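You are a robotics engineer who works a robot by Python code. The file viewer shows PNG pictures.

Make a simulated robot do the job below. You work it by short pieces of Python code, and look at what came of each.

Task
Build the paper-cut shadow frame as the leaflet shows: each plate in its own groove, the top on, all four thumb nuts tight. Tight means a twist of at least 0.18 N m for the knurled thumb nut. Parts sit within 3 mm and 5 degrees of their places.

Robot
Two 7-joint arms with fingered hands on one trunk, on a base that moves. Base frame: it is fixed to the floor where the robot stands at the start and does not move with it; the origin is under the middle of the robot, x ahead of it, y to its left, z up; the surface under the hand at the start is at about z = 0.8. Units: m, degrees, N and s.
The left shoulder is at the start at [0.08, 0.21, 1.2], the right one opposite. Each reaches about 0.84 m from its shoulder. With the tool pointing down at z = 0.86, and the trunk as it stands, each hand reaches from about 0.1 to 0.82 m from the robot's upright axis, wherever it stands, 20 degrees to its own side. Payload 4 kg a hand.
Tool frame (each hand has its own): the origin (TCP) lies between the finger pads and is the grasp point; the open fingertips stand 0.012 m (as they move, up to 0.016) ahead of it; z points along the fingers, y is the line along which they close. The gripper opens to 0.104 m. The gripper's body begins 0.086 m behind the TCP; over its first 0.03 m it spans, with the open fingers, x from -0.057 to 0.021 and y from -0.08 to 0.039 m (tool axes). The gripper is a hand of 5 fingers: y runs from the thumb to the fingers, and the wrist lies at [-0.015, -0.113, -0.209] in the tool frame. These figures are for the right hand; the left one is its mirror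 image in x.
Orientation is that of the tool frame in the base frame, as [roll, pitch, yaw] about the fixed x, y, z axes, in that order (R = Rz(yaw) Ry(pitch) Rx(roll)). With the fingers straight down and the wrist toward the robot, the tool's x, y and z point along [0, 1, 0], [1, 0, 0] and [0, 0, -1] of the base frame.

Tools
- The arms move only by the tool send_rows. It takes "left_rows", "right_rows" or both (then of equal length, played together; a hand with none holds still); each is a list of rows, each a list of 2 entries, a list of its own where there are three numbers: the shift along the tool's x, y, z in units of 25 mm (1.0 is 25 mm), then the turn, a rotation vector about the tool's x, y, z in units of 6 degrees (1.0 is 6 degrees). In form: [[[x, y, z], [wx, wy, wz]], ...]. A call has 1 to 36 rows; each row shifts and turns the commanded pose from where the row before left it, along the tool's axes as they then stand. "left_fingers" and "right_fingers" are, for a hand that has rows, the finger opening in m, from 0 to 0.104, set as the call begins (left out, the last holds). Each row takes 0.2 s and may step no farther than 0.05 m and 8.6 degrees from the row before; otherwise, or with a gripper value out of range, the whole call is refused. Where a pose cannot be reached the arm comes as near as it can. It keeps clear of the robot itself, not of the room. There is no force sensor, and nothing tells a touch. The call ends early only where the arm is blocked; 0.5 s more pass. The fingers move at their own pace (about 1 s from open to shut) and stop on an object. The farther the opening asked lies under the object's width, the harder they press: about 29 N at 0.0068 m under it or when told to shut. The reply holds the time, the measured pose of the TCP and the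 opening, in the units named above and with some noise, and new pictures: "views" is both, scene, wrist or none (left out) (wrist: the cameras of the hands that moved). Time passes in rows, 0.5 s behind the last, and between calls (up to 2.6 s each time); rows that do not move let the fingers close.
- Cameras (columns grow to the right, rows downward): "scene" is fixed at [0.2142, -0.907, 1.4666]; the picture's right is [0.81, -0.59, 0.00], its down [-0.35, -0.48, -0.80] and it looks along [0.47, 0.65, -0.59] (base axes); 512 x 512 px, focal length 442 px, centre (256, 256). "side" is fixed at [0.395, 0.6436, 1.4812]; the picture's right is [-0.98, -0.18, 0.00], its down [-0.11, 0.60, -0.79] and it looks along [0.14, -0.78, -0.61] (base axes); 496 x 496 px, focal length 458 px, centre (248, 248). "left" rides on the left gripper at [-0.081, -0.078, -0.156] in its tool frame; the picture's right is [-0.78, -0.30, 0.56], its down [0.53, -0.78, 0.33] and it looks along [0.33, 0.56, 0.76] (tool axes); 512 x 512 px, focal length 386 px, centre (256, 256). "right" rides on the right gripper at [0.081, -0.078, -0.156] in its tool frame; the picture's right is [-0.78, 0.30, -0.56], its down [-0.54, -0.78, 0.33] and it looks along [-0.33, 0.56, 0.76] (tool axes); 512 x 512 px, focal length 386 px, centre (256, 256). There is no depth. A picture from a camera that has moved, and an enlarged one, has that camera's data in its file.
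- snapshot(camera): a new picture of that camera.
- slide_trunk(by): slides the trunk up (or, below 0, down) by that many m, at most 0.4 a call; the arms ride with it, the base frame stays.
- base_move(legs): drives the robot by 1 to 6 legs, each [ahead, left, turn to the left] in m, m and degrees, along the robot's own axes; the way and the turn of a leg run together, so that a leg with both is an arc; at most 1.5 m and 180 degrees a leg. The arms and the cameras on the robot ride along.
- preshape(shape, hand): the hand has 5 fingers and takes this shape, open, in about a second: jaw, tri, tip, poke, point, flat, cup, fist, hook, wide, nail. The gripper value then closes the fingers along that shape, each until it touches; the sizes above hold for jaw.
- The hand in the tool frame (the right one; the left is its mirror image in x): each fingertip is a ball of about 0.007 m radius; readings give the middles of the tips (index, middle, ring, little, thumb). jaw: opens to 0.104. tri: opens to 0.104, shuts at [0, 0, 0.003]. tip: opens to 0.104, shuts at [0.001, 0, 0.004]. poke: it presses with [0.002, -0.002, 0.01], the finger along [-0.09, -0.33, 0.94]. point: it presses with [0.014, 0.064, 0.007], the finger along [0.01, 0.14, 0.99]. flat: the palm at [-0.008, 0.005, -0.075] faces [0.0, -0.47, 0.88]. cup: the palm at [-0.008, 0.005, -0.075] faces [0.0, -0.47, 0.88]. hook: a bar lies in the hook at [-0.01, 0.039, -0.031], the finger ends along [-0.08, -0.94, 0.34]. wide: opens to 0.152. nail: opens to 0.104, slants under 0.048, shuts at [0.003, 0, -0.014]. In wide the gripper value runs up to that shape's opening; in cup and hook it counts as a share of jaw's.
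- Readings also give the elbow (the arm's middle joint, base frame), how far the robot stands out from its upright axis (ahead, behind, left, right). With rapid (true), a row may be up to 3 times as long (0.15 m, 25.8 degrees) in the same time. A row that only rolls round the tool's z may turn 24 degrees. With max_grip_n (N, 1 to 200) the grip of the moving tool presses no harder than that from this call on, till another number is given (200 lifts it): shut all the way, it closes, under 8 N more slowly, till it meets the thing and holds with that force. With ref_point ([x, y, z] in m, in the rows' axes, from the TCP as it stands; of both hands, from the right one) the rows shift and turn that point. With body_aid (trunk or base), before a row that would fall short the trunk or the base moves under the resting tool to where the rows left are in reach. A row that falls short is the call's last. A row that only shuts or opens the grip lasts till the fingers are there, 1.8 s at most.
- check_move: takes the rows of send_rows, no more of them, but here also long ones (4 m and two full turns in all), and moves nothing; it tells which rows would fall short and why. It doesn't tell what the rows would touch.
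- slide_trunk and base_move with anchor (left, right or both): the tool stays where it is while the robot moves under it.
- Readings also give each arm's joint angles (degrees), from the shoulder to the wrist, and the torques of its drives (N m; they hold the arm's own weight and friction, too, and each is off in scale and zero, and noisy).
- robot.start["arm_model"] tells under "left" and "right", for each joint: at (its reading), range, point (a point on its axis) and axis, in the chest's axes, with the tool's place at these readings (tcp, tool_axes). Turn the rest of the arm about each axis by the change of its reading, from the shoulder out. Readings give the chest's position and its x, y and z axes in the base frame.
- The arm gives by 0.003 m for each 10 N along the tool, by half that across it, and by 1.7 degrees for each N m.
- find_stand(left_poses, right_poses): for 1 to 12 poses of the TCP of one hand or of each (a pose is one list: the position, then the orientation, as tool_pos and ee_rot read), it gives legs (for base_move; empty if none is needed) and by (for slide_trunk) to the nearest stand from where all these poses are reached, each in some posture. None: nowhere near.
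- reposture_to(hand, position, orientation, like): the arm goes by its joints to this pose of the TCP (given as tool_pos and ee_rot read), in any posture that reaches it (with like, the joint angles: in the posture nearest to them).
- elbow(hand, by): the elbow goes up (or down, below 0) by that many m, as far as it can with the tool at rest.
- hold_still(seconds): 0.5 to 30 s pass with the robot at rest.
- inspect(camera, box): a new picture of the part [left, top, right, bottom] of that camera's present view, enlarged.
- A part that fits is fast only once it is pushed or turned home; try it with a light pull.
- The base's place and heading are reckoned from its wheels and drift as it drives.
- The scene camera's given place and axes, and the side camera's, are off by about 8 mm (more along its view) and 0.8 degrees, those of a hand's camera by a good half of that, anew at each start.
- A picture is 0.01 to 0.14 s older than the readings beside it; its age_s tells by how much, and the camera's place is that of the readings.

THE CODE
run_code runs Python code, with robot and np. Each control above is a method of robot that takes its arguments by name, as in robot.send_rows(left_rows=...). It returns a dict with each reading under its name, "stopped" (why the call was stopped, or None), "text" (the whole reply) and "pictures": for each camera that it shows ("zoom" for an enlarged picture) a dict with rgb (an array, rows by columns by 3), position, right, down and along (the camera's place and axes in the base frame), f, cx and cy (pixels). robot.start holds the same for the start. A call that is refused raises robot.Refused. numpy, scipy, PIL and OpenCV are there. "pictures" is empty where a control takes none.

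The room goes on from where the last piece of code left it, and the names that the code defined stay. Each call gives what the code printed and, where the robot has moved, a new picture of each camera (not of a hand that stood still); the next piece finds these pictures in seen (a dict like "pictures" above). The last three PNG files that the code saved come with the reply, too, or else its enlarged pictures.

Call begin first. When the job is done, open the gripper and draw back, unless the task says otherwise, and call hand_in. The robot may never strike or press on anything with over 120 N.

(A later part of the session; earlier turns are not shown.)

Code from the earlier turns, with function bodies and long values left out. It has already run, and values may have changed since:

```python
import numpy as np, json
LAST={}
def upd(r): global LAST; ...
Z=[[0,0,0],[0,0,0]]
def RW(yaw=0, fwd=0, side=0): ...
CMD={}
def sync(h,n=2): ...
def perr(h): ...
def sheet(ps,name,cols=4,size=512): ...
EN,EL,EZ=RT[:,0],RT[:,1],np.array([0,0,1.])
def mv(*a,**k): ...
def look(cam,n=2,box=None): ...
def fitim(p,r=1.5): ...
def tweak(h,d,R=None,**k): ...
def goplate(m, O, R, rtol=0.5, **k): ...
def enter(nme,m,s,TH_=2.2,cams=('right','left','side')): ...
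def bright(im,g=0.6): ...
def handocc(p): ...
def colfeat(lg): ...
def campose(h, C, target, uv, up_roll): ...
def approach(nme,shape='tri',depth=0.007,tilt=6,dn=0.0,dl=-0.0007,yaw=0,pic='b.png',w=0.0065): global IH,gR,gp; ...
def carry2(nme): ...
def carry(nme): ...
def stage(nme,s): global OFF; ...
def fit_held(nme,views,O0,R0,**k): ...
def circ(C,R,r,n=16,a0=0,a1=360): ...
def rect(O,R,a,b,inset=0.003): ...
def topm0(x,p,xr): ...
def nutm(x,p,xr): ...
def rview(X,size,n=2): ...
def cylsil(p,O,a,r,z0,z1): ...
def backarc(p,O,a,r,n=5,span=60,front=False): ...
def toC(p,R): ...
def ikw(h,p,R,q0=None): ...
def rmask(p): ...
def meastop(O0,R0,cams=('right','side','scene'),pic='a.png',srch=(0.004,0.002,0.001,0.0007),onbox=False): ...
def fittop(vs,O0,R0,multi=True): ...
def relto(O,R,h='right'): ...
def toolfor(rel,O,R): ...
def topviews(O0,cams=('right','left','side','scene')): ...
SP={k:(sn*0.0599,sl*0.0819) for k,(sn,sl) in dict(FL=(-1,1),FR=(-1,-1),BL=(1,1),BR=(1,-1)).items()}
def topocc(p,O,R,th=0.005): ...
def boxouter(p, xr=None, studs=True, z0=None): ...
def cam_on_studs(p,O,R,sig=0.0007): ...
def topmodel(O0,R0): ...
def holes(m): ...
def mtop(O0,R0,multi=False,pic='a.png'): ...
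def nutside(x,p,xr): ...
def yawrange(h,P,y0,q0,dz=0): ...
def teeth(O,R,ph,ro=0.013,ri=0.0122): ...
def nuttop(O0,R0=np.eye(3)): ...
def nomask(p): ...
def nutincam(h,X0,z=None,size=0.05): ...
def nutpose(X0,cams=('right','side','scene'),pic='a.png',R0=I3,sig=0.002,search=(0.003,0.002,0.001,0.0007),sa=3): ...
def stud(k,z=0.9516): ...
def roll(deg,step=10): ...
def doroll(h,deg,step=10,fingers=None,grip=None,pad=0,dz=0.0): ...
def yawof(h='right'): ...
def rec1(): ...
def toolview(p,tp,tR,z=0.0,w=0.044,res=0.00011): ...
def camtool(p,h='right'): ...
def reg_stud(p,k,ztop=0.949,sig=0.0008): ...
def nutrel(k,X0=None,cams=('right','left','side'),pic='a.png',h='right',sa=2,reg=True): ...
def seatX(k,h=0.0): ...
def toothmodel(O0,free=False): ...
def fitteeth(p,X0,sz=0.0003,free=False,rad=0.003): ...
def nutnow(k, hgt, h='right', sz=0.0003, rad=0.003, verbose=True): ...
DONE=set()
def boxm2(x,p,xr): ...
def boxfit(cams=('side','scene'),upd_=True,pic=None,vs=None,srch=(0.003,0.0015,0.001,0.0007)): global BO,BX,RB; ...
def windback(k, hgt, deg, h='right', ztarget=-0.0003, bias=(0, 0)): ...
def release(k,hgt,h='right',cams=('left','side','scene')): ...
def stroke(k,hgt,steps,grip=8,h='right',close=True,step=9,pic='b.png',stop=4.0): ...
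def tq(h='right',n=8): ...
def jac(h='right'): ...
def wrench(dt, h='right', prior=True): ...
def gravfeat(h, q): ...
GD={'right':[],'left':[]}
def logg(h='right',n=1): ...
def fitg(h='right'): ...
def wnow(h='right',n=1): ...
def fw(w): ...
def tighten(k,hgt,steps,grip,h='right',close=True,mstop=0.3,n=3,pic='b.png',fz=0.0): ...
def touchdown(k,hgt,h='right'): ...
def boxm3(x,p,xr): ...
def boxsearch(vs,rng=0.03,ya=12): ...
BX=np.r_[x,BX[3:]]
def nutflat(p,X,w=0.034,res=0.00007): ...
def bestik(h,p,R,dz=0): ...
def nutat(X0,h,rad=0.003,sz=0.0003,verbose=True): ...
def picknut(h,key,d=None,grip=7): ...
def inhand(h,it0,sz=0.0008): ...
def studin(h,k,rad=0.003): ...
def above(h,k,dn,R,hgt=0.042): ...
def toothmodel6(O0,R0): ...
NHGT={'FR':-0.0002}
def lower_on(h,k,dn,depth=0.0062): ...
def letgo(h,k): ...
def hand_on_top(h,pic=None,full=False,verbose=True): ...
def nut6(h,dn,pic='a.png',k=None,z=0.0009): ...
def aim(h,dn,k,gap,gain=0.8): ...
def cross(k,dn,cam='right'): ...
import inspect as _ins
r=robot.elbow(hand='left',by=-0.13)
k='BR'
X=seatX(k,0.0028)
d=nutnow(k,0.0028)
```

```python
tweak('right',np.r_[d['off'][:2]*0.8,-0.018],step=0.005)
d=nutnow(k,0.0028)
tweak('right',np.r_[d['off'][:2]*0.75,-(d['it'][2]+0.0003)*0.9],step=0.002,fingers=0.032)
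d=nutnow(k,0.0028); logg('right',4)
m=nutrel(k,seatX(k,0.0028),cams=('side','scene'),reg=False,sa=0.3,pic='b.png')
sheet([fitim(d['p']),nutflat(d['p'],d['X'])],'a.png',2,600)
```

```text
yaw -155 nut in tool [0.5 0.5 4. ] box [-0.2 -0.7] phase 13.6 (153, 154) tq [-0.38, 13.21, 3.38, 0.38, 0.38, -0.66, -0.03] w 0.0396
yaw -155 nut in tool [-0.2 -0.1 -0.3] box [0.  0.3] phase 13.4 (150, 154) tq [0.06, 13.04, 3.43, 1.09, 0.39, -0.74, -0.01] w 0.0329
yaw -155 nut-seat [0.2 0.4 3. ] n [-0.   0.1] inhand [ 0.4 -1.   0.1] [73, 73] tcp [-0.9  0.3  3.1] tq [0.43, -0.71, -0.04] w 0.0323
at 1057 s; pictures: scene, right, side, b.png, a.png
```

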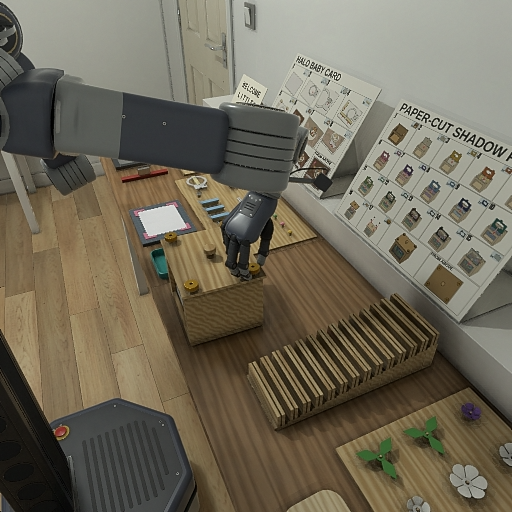

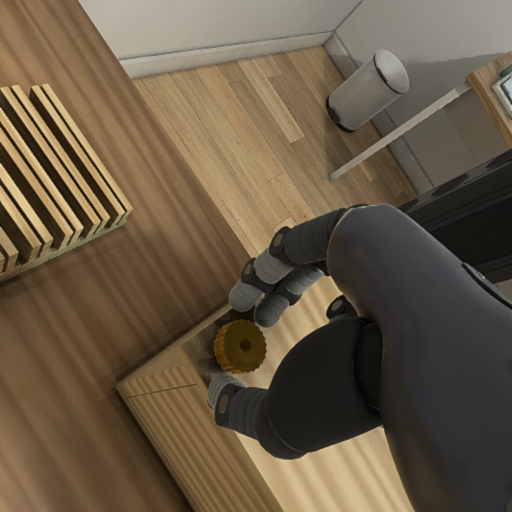

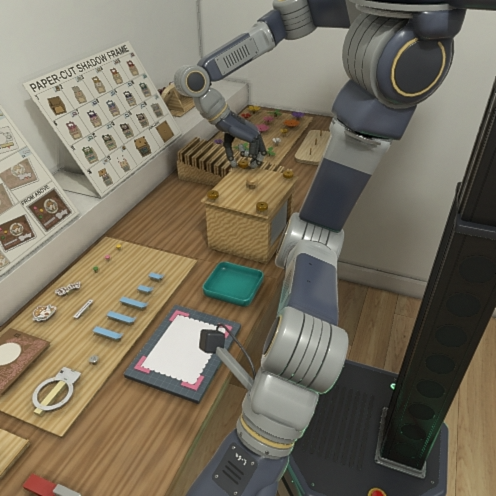

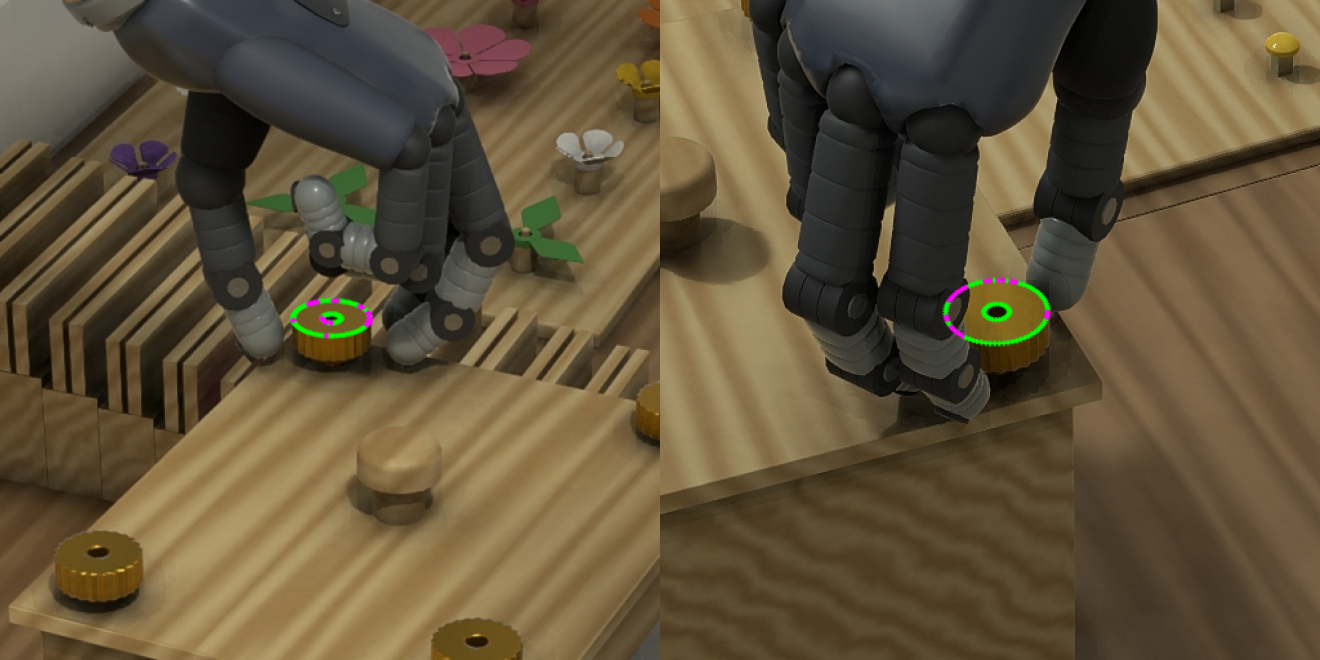

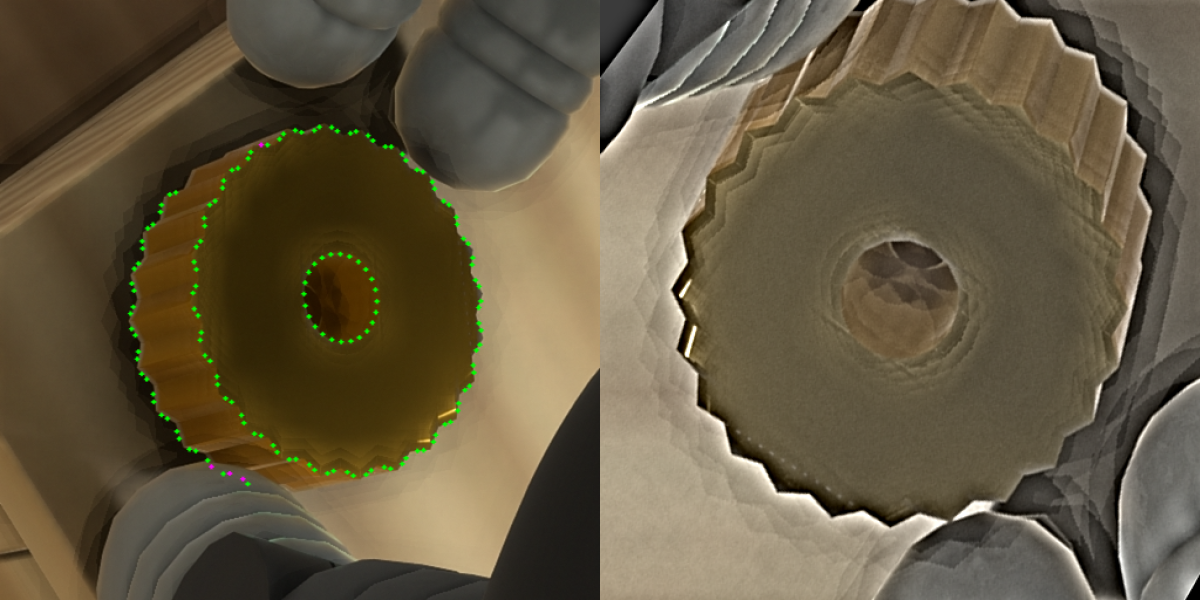

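```python
TURN={'BR':0.0,'BL':0.0,'FL':0.0}
d=stroke(k,0.0028,[22.5,37.5,52.5,52.5,52.5])
print(d['tot'],d['stalled'],LAST['right_joint angles'])
m=release(k,0.0023,cams=('side','scene')); logg('right',3)
```

```text
yaw -155 nut in tool [-0.1 -0.4  0.1] box [0.3 0.3] phase 13.5 (145, 154) tq [0.3, 13.3, 3.25, 0.87, 0.19, -0.54, 0.04] w 0.0172
  yaw -177 turned 22.5: lag 3.9, moved 3.6 (mod 15) it [-0.5 -0.1 -0. ] 149 [-0.04, 13.83, 3.79, 0.21, 0.21, -0.47, 0.0] 0.0177
  yaw 145 turned 37.5: lag -0.8, moved -6.7 (mod 15) it [-0.4  0.4  0.4] 152 [0.73, 13.24, 4.26, 1.28, 0.55, -0.57, 0.01] 0.0178
  yaw 93 turned 52.5: lag 2.5, moved 5.0 (mod 15) it [ 0.2  0.2 -0.5] 109 [1.53, 11.12, 4.07, 2.36, 0.39, -0.2, 0.06] 0.0187
  yaw 40 turned 52.5: lag -2.1, moved -5.4 (mod 15) it [ 1.2  0.1 -0.3] 135 [0.7, 8.21, 3.24, 4.26, 0.05, 0.45, 0.03] 0.0186
  yaw -12 turned 52.5: lag 1.1, moved 6.4 (mod 15) it [0.8 0.2 0.7] 142 [-0.87, 4.89, 1.88, 5.86, -0.33, 0.35, 0.0] 0.0177
217.5 False [67.8, 34.5, -106.9, 115.0, 1.3, -83.1, 60.9]
yaw -12 nut in tool [0.4 1.  1. ] box [1.1 0.3] phase 10.7 (146, 154) tq [0.04, 5.29, 2.52, 5.38, -0.61, 0.45, -0.01] w 0.0389
yaw -12 nut-seat [-0.1  0.2  2.3] n [-0.1  0.1] inhand [0.  0.8 1.3] [55, 80] tcp [-0.9  0.3  3.6] tq [-0.61, 0.45, -0.01] w 0.0389
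at 1069 s; pictures: scene, right, side, b.png, a.png
```

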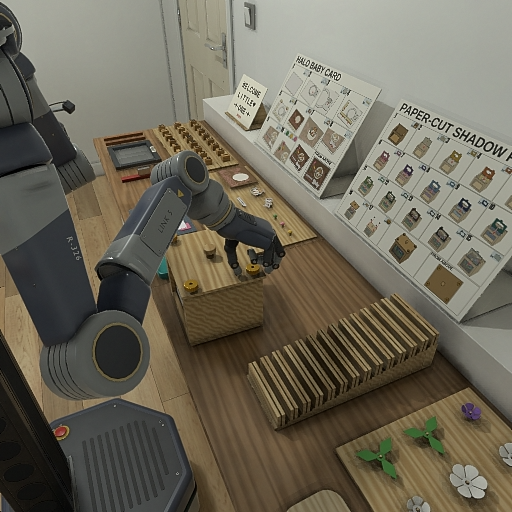

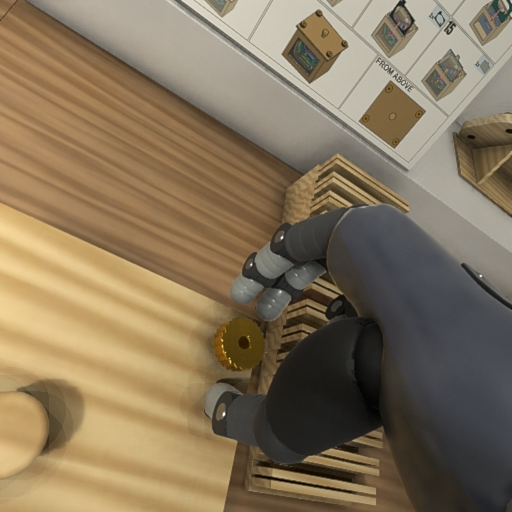

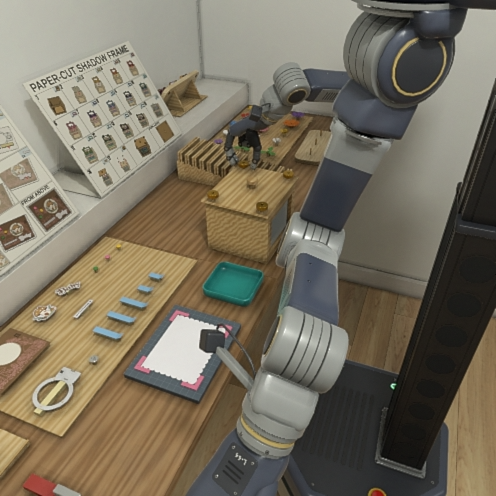

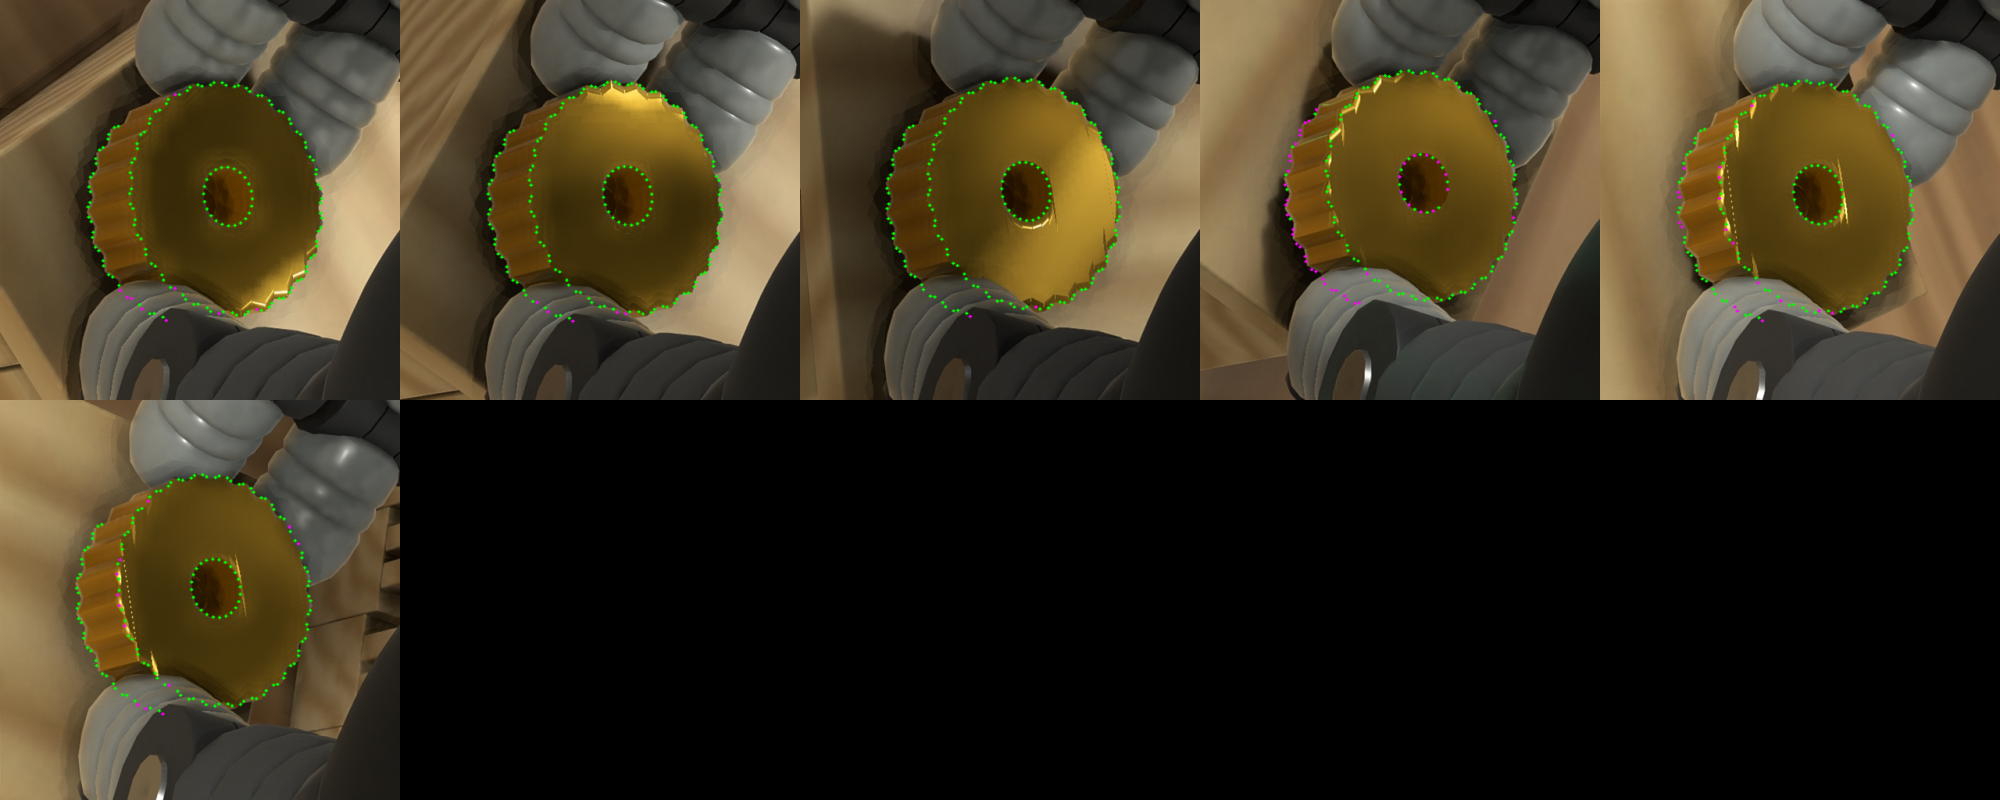

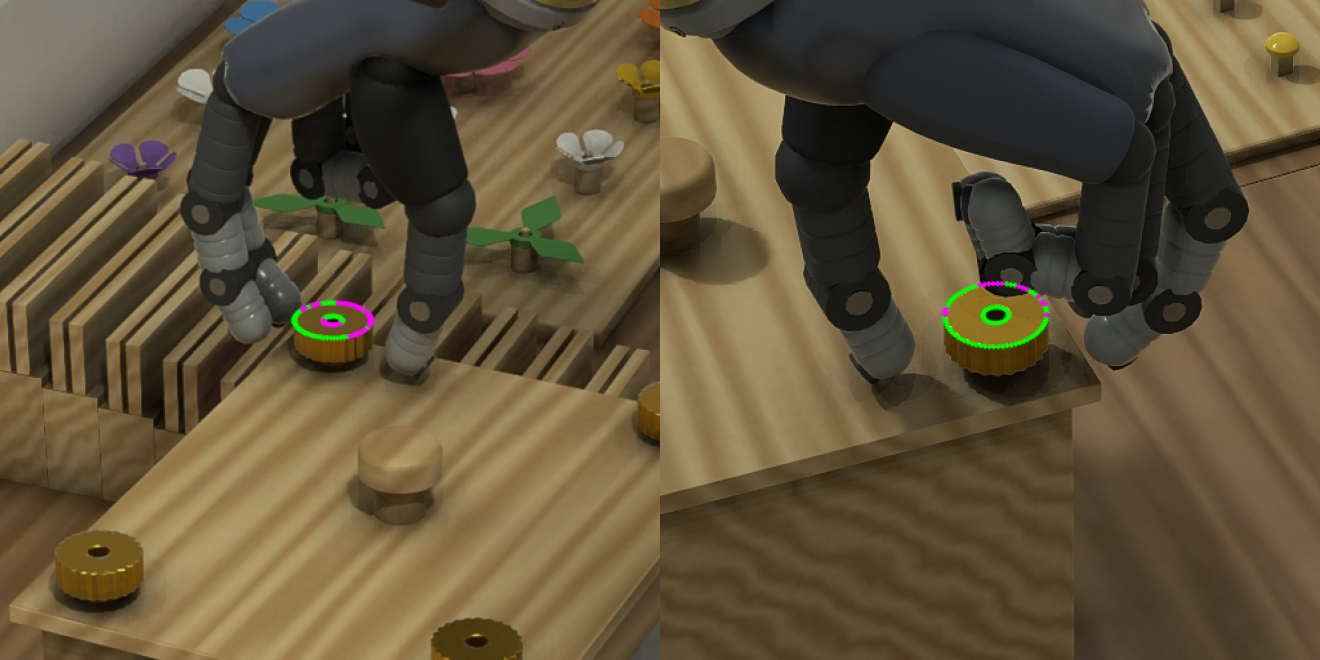

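```python
TURN['BR']=212.8; PH={'BR':10.7}
def hg(k): return max(0.0029-TURN[k]/360*0.001,-0.0002)
def relz(k,d,cams=('side','scene'),h='right',lag=4.5):
    upd(robot.send_rows(**{h+'_rows':[Z]*2,h+'_fingers':0.040}))
    hgt=max(hg(k)-d['tot']/360*0.001,-0.0002)
    e=nutnow(k,hgt,h)
    exp=d['tot']-lag; dl=((PH[k]-e['ph'])-exp+7.5)%15-7.5
    TURN[k]+=exp+dl;PH[k]=e['ph'];print('turned %.1f (hand %.1f), total %.1f'%(exp+dl,d['tot'],TURN[k]))
    m=nutrel(k,seatX(k,hgt),cams=cams,reg=False,sa=0.3,h=h);logg(h,2);NHGT[k]=hg(k)
    return e,m
d=windback(k,hg(k),217.5); logg('right',2)
d=stroke(k,hg(k),[22.5,37.5,52.5,52.5,52.5],stop=5.5)
e,m=relz(k,d)
```

```text
yaw -155 nut in tool [0.1 0.3 1.9] box [-0.2 -0.2] phase 10.6 (109, 152) tq [0.05, 13.92, 3.03, 1.02, 0.5, -0.67, 0.05] w 0.0389
yaw -155 nut in tool [0.1 0.3 1.1] box [-0.2 -0.3] phase 10.8 (151, 152) tq [-0.26, 13.05, 3.26, 0.7, 0.45, -0.75, 0.01] w 0.0339
yaw -155 nut in tool [0.3 0.5 0.7] box [-0.3 -0.5] phase 10.9 (139, 152) tq [0.56, 13.19, 2.73, 0.96, 0.44, -1.13, 0.07] w 0.0186
  yaw -177 turned 22.5: lag 1.7, moved 5.8 (mod 15) it [-0.3  0.8  0.7] 143 [0.82, 13.2, 3.24, 0.9, 0.19, -0.97, 0.08] 0.0185
  yaw 146 turned 37.5: lag -0.0, moved -7.5 (mod 15) it [ 0.4  0.5 -0.1] 145 [0.91, 11.81, 3.22, 1.88, 0.69, -0.69, 0.16] 0.0185
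  yaw 93 turned 52.5: lag -0.3, moved -7.2 (mod 15) it [ 0.4  1.1 -0. ] 141 [0.09, 9.5, 3.47, 3.45, 0.9, -0.3, 0.17] 0.0185
  yaw 40 turned 52.5: lag 2.0, moved 5.5 (mod 15) it [ 0.6  0.7 -0.2] 136 [-0.44, 8.5, 4.01, 3.72, 0.21, 0.89, -0.01] 0.019
  yaw -12 turned 52.5: lag -0.2, moved -7.3 (mod 15) it [0.7 0.9 0. ] 136 [-0.22, 6.13, 2.62, 5.38, -0.77, 0.38, -0.02] 0.019
yaw -12 nut in tool [-0.1  1.4  0.5] box [ 1.3 -0.3] phase 6.8 (144, 154) tq [-0.11, 5.66, 2.68, 4.94, -0.65, 0.42, -0.03] w 0.0387
turned 213.9 (hand 217.5), total 426.7
yaw -12 nut-seat [-0.1  0.   1.9] n [-0.1  0.1] inhand [-1.4  1.9  1.2] [54, 70] tcp [-1.8  1.7  3.1] tq [-0.65, 0.42, -0.03] w 0.0387
at 1086 s; pictures: scene, side, b.png, a.png
```

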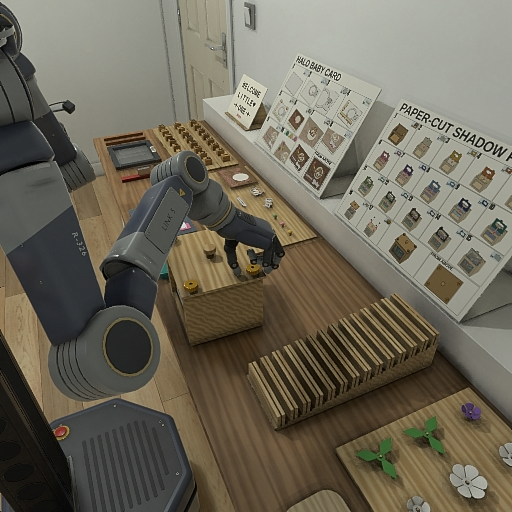

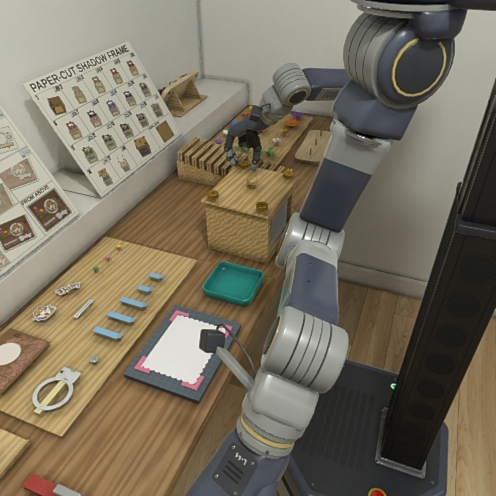

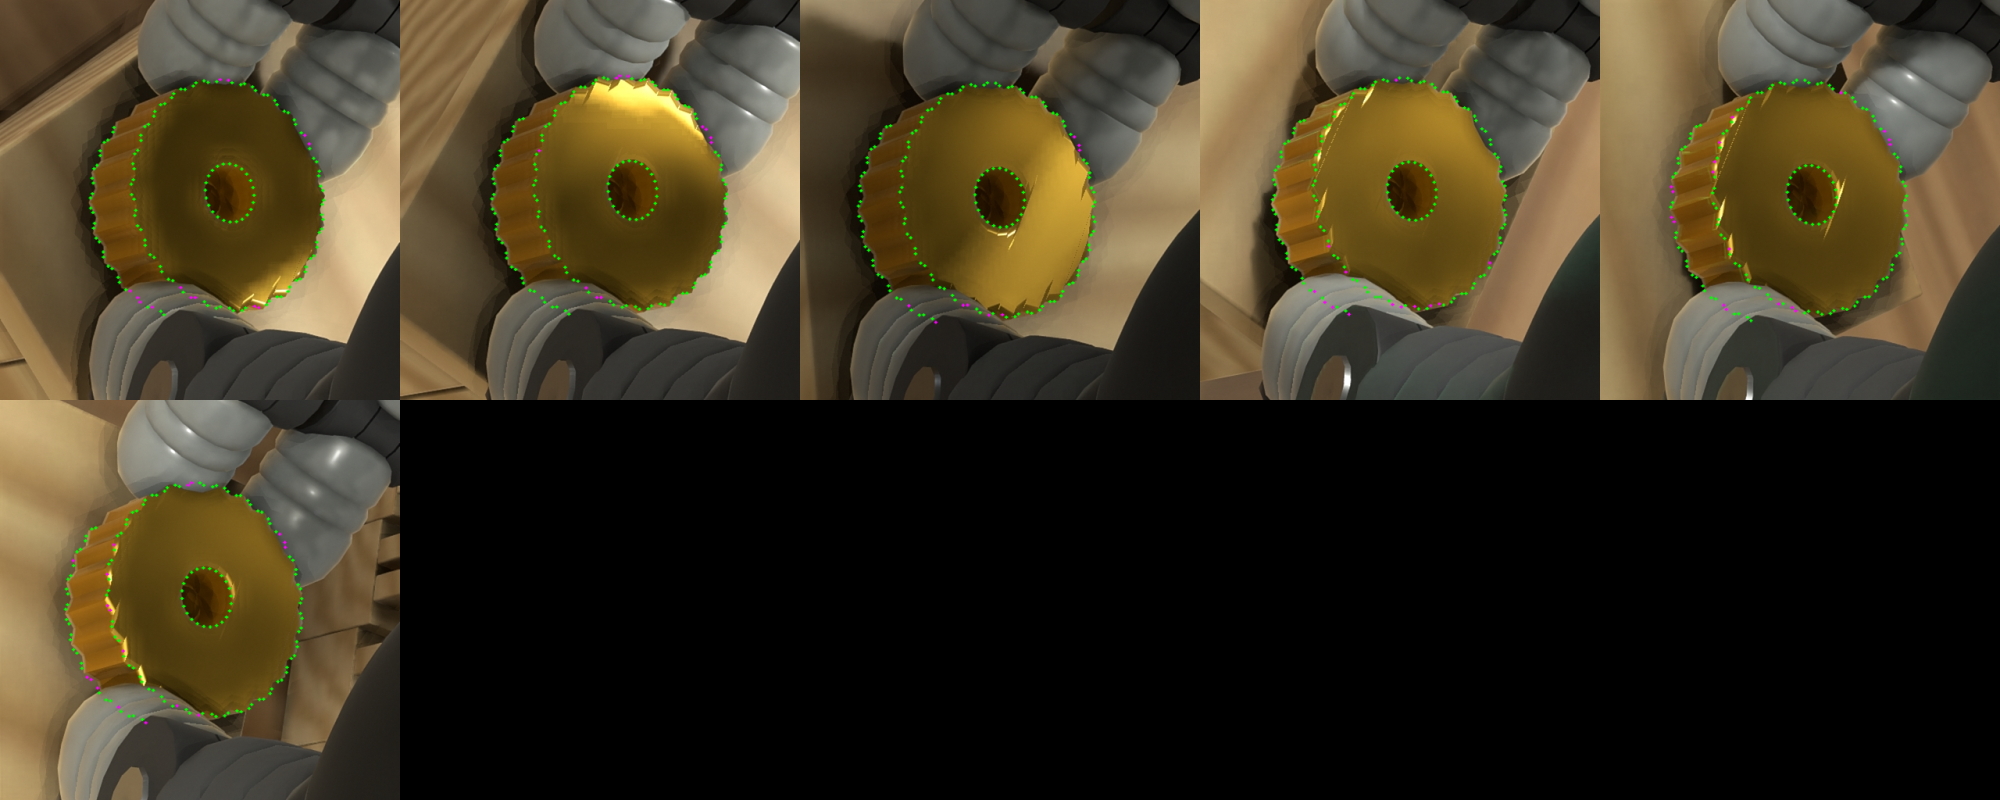

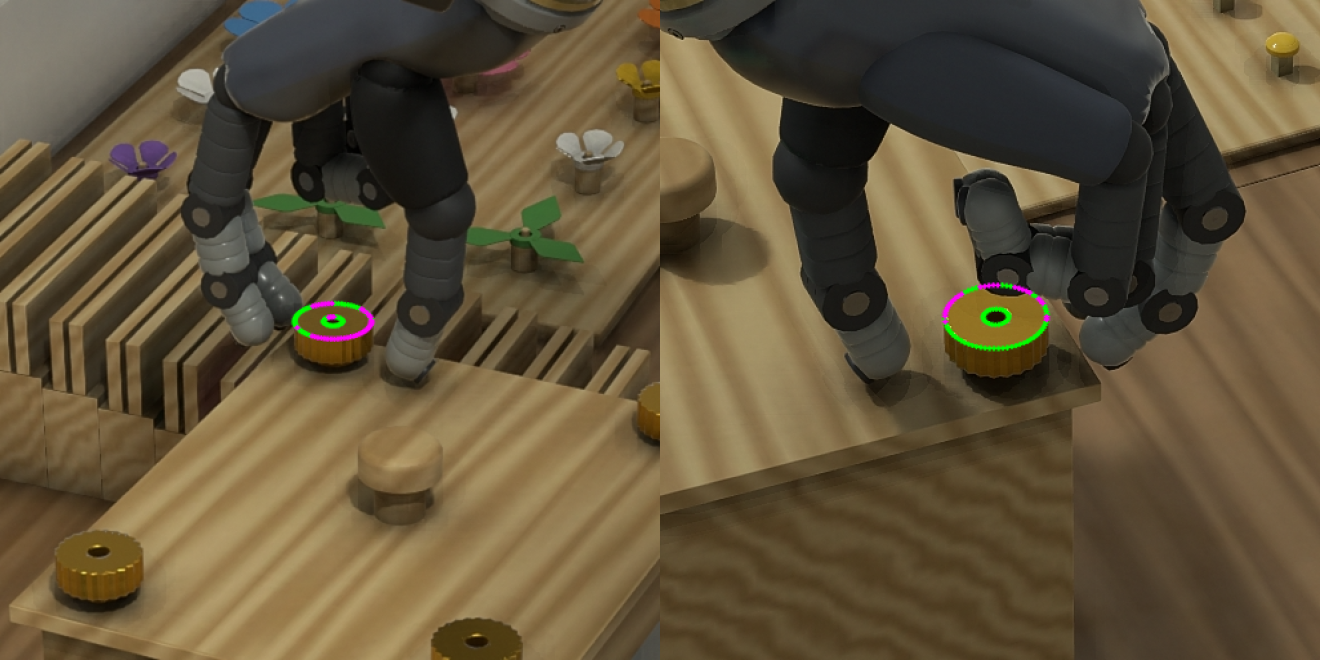

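```python
d=windback(k,hg(k),217.5); logg('right',2)
d=stroke(k,hg(k),[22.5,37.5,52.5,52.5,52.5],stop=5.5,pic=None)
e,m=relz(k,d)
```

```text
yaw -154 nut in tool [ 0.9 -0.8  2.2] box [ 1.1 -0.4] phase 6.7 (153, 154) tq [-0.42, 13.18, 3.44, 0.45, 0.51, -0.64, 0.04] w 0.039
yaw -155 nut in tool [0.  0.2 0.2] box [-0.2 -0.1] phase 6.8 (154, 154) tq [-0.11, 13.59, 3.43, 0.81, 0.4, -0.72, 0.01] w 0.0317
yaw -155 nut in tool [-0.4  0.1  0.1] box [-0.2  0.3] phase 6.9 (144, 154) tq [0.1, 13.71, 3.7, 0.6, 0.28, -0.67, -0.02] w 0.0174
  yaw -177 turned 22.5: lag 4.8, moved 2.7 (mod 15) it [-1.3  0.3  0.8] 147 [-0.73, 13.53, 4.43, 1.06, 0.87, -0.46, 0.0] 0.0171
  yaw 145 turned 37.5: lag -3.8, moved -3.7 (mod 15) it [-0.9  0.7  0.3] 140 [0.38, 12.88, 4.3, 1.32, 0.48, -0.06, 0.04] 0.018
  yaw 93 turned 52.5: lag 1.9, moved 5.6 (mod 15) it [-0.6  0.7 -0. ] 144 [0.69, 12.08, 5.48, 1.66, 0.39, 0.65, -0.03] 0.018
  yaw 41 turned 52.5: lag 0.7, moved 6.8 (mod 15) it [-0.3  0.7  0.5] 125 [0.59, 9.84, 4.86, 2.02, -0.54, 0.57, -0.07] 0.018
  yaw -12 turned 52.5: lag 1.1, moved 6.4 (mod 15) it [-0.   0.2  0.9] 135 [1.64, 6.91, 2.72, 4.46, -1.13, -0.36, -0.08] 0.0167
yaw -12 nut in tool [1.1 0.8 0.4] box [1. 1.] phase 3.9 (139, 152) tq [0.0, 6.01, 2.46, 4.57, -0.64, 0.37, -0.01] w 0.0397
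turned 212.9 (hand 217.5), total 639.6
yaw -12 nut-seat [-0.3 -0.3  1.3] n [-0.1  0.1] inhand [0.6 1.1 0.5] [52, 69] tcp [-1.5 -0.7  1.8] tq [-0.64, 0.37, -0.01] w 0.0397
at 1102 s; pictures: scene, side, a.png
```

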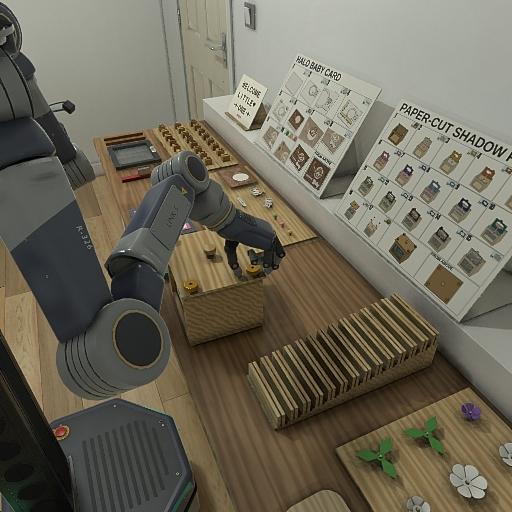

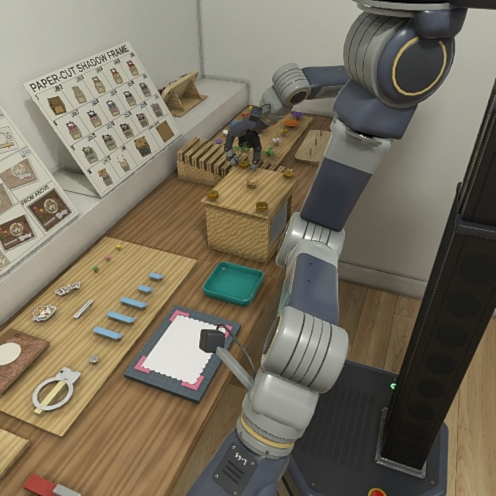

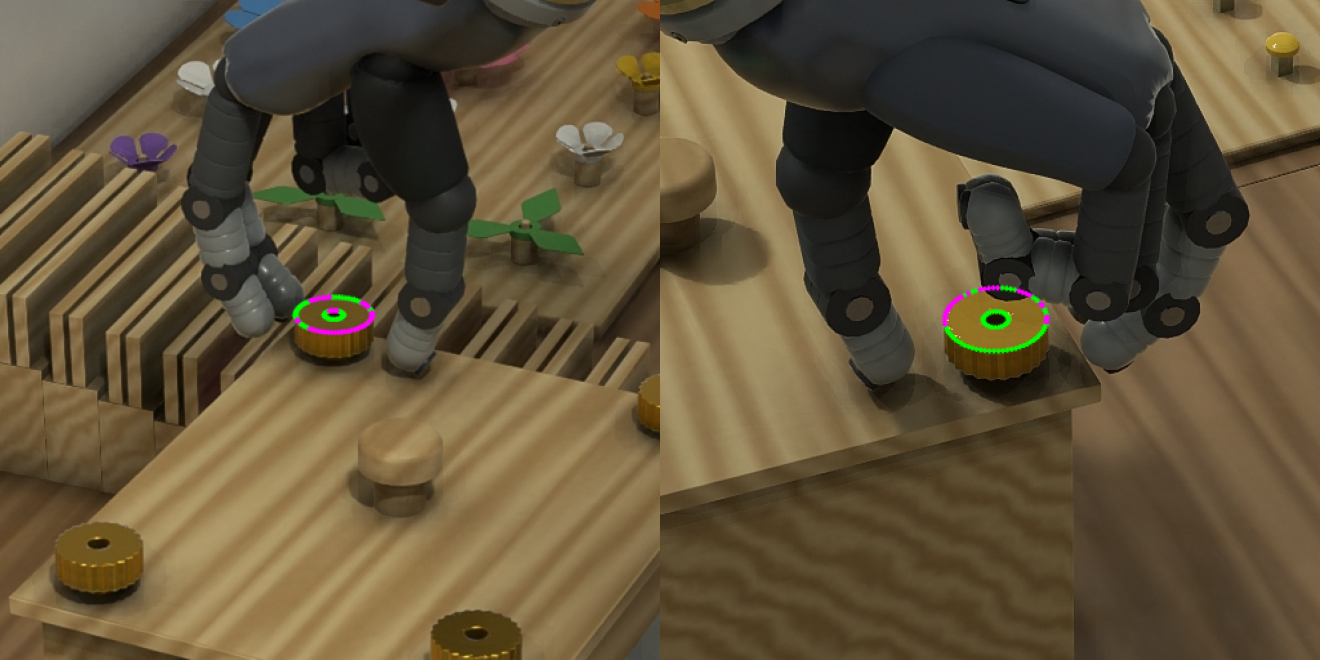

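```python
def windlog(k,hgt,segs,h='right',ztarget=-0.0003,n=4):
    for i,a in enumerate(segs):
        doroll(h,-a,16,fingers=0.040,dz=-0.0015 if i==0 else 0);logg(h,n)
    d=nutnow(k,hgt,h)
    tweak(h,np.r_[d['off'][:2]*0.75,-(d['it'][2]-ztarget)*0.8],step=0.002,fingers=0.032,pad=0)
    return nutnow(k,hgt,h)
d=windlog(k,hg(k),[70,40,35,35,37.5]); print(LAST['right_joint angles'])
d=stroke(k,hg(k),[22.5,37.5,52.5,52.5,52.5],stop=5.5,pic=None)
e,m=relz(k,d);fitg('right')
```

```text
yaw -155 nut in tool [-0.4  0.9  3. ] box [-1.  -0.1] phase 4.0 (154, 154) tq [-0.1, 13.45, 3.25, 0.89, 0.42, -0.75, -0.04] w 0.0396
yaw -155 nut in tool [-0.3  0.  -0.8] box [-0.2  0.2] phase 4.0 (152, 154) tq [0.28, 13.33, 3.13, 1.23, 0.43, -0.67, -0.03] w 0.0326
[18.2, 79.2, -111.1, 66.3, 103.0, -100.1, -157.0]
yaw -155 nut in tool [-0.3 -0.4 -0.6] box [0.2 0.4] phase 4.0 (149, 154) tq [-0.21, 14.15, 3.5, 0.46, 0.37, -0.49, -0.03] w 0.0165
  yaw -177 turned 22.5: lag 4.0, moved 3.5 (mod 15) it [-0.8 -0.3 -0.2] 148 [0.33, 13.06, 3.51, 1.09, 0.68, -0.68, 0.07] 0.0164
  yaw 145 turned 37.5: lag -1.1, moved -6.4 (mod 15) it [-0.6  0.2  0. ] 149 [0.05, 12.73, 4.39, 1.07, 0.89, -0.64, 0.15] 0.0172
  yaw 93 turned 52.5: lag 1.3, moved 6.2 (mod 15) it [-0.4  0.4 -0.3] 146 [0.62, 11.17, 4.16, 2.06, 0.66, -0.06, -0.01] 0.0173
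  yaw 40 turned 52.5: lag -2.5, moved -5.0 (mod 15) it [ 0.4  0.5 -0.4] 131 [0.07, 9.49, 4.14, 3.63, 0.07, 0.5, 0.05] 0.0178
  yaw -12 turned 52.5: lag 2.6, moved 4.9 (mod 15) it [ 0.6  0.5 -0.2] 126 [0.41, 6.48, 3.07, 4.84, -0.6, -0.33, -0.14] 0.0178
yaw -12 nut in tool [0.7 1.2 0.1] box [1.2 0.5] phase 0.5 (136, 154) tq [0.01, 5.86, 2.71, 4.81, -0.68, 0.35, 0.01] w 0.0397
turned 213.4 (hand 217.5), total 853.0
yaw -12 nut-seat [-0.3 -0.3  0.7] n [-0.1  0.1] inhand [2.2 1.8 0.4] [57, 73] tcp [-2.4 -2.1  1.1] tq [-0.68, 0.35, 0.01] w 0.0397
grav resid [0.075 0.106 0.075 0.1   0.018 0.019 0.014]
at 1127 s; pictures: scene, side, a.png
```

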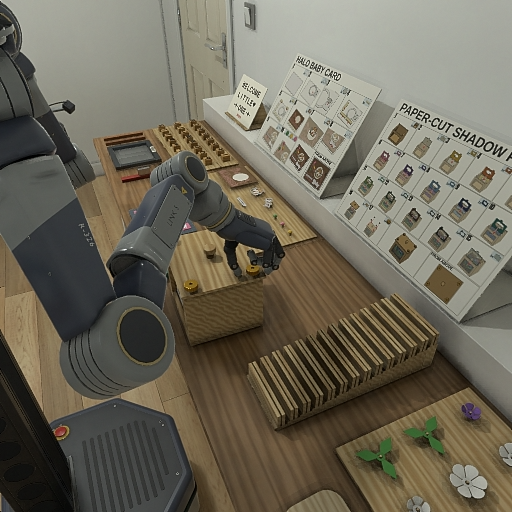

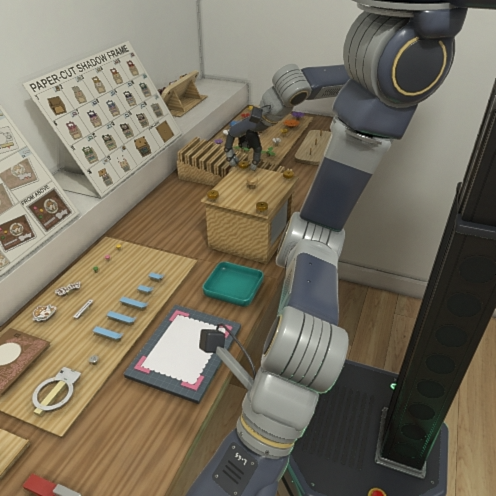

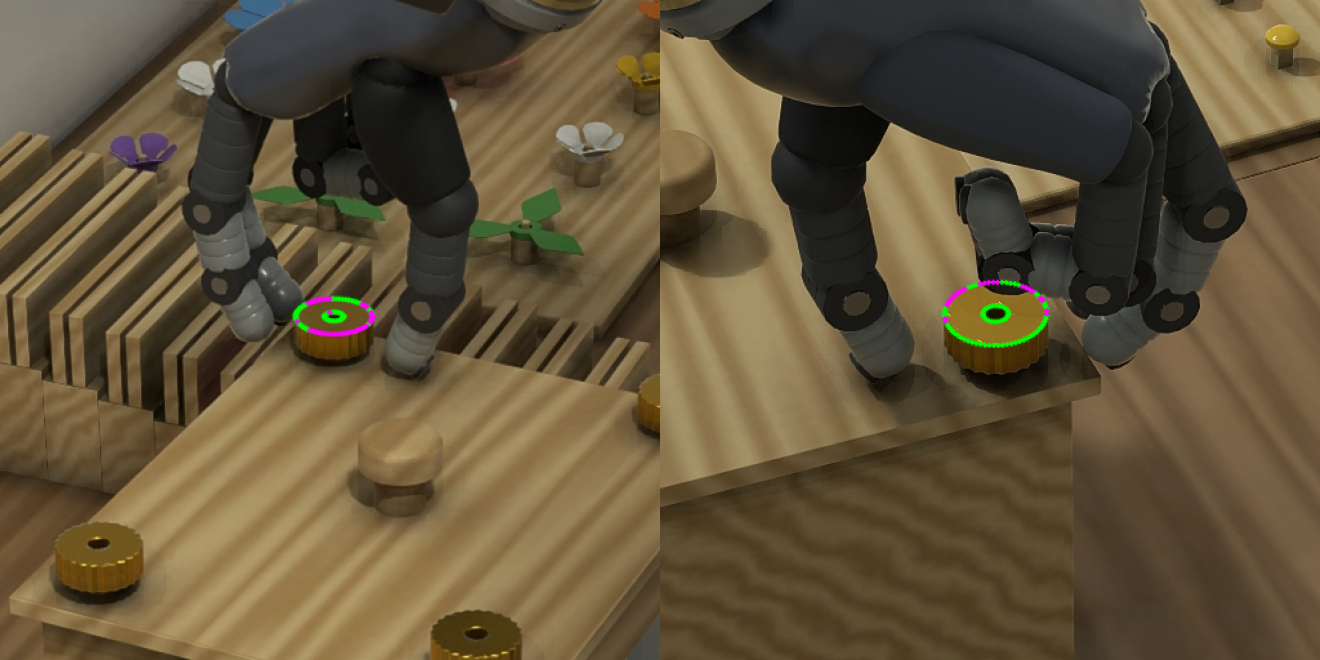

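```python
d=windlog(k,hg(k),[87.5,40,30,30,30],ztarget=0.0006,n=3); print(LAST['right_joint angles'])
d=stroke(k,hg(k),[22.5,37.5,52.5,37.5,22.5,22.5,22.5],stop=5.5,pic='b.png')
e,m=relz(k,d);fitg('right')
```

```text
yaw -155 nut in tool [0.2 0.2 0.6] box [-0.1 -0.3] phase 0.6 (152, 154) tq [-0.04, 13.41, 3.13, 1.07, 0.44, -0.72, -0.01] w 0.0397
yaw -155 nut in tool [0.2 0.2 0.6] box [-0.1 -0.2] phase 0.6 (152, 154) tq [-0.17, 13.33, 3.24, 0.83, 0.42, -0.75, 0.03] w 0.0297
[18.2, 78.9, -110.8, 65.9, 102.9, -100.4, -157.0]
yaw -155 nut in tool [ 0.  -0.   0.4] box [ 0. -0.] phase 0.7 (146, 154) tq [0.43, 12.89, 2.89, 0.86, 0.48, -0.94, -0.01] w 0.0163
  yaw -177 turned 22.5: lag 3.5, moved 4.0 (mod 15) it [-0.1  0.1  1.1] 141 [0.28, 13.5, 3.2, 1.36, 0.68, -1.22, 0.11] 0.0163
  yaw 145 turned 37.5: lag -0.5, moved -7.0 (mod 15) it [-0.1  0.7  0.8] 138 [0.42, 12.88, 4.36, 1.99, 1.03, -0.75, 0.11] 0.0177
  yaw 93 turned 52.5: lag -1.0, moved -6.5 (mod 15) it [0.5 1.  0.7] 134 [0.56, 11.04, 4.64, 2.7, 0.86, 0.01, 0.0] 0.0174
  yaw 56 turned 37.5: lag 1.0, moved 6.5 (mod 15) it [0.5 1.  0.7] 129 [0.0, 10.55, 4.2, 2.37, 0.17, 0.65, 0.05] 0.0173
  yaw 33 turned 22.5: lag 1.1, moved 6.4 (mod 15) it [0.9 0.4 0.6] 122 [-1.01, 7.58, 4.33, 4.89, 0.07, 0.84, 0.06] 0.0183
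  yaw 10 turned 22.5: lag 0.9, moved 6.6 (mod 15) it [0.6 0.4 0.9] 140 [-0.89, 6.4, 4.11, 5.11, -0.46, 0.93, 0.13] 0.0173
  yaw -12 turned 22.5: lag 0.6, moved 6.9 (mod 15) it [0.2 0.7 1.5] 139 [-0.92, 5.3, 3.09, 6.03, -0.65, 0.95, 0.14] 0.0171
yaw -12 nut in tool [-0.4  0.6  1.8] box [ 0.5 -0.4] phase 13.9 (144, 154) tq [0.32, 6.65, 2.77, 4.73, -0.63, 0.42, -0.01] w 0.0379
turned 211.6 (hand 217.5), total 1064.6
yaw -12 nut-seat [-0.6 -0.3 -0.2] n [-0.1  0.1] inhand [-0.1  0.5  1.7] [55, 73] tcp [-1.1 -0.1  1.5] tq [-0.63, 0.42, -0.01] w 0.0379
grav resid [0.093 0.109 0.078 0.1   0.022 0.02  0.015]
at 1154 s; pictures: scene, side, b.png, a.png
```

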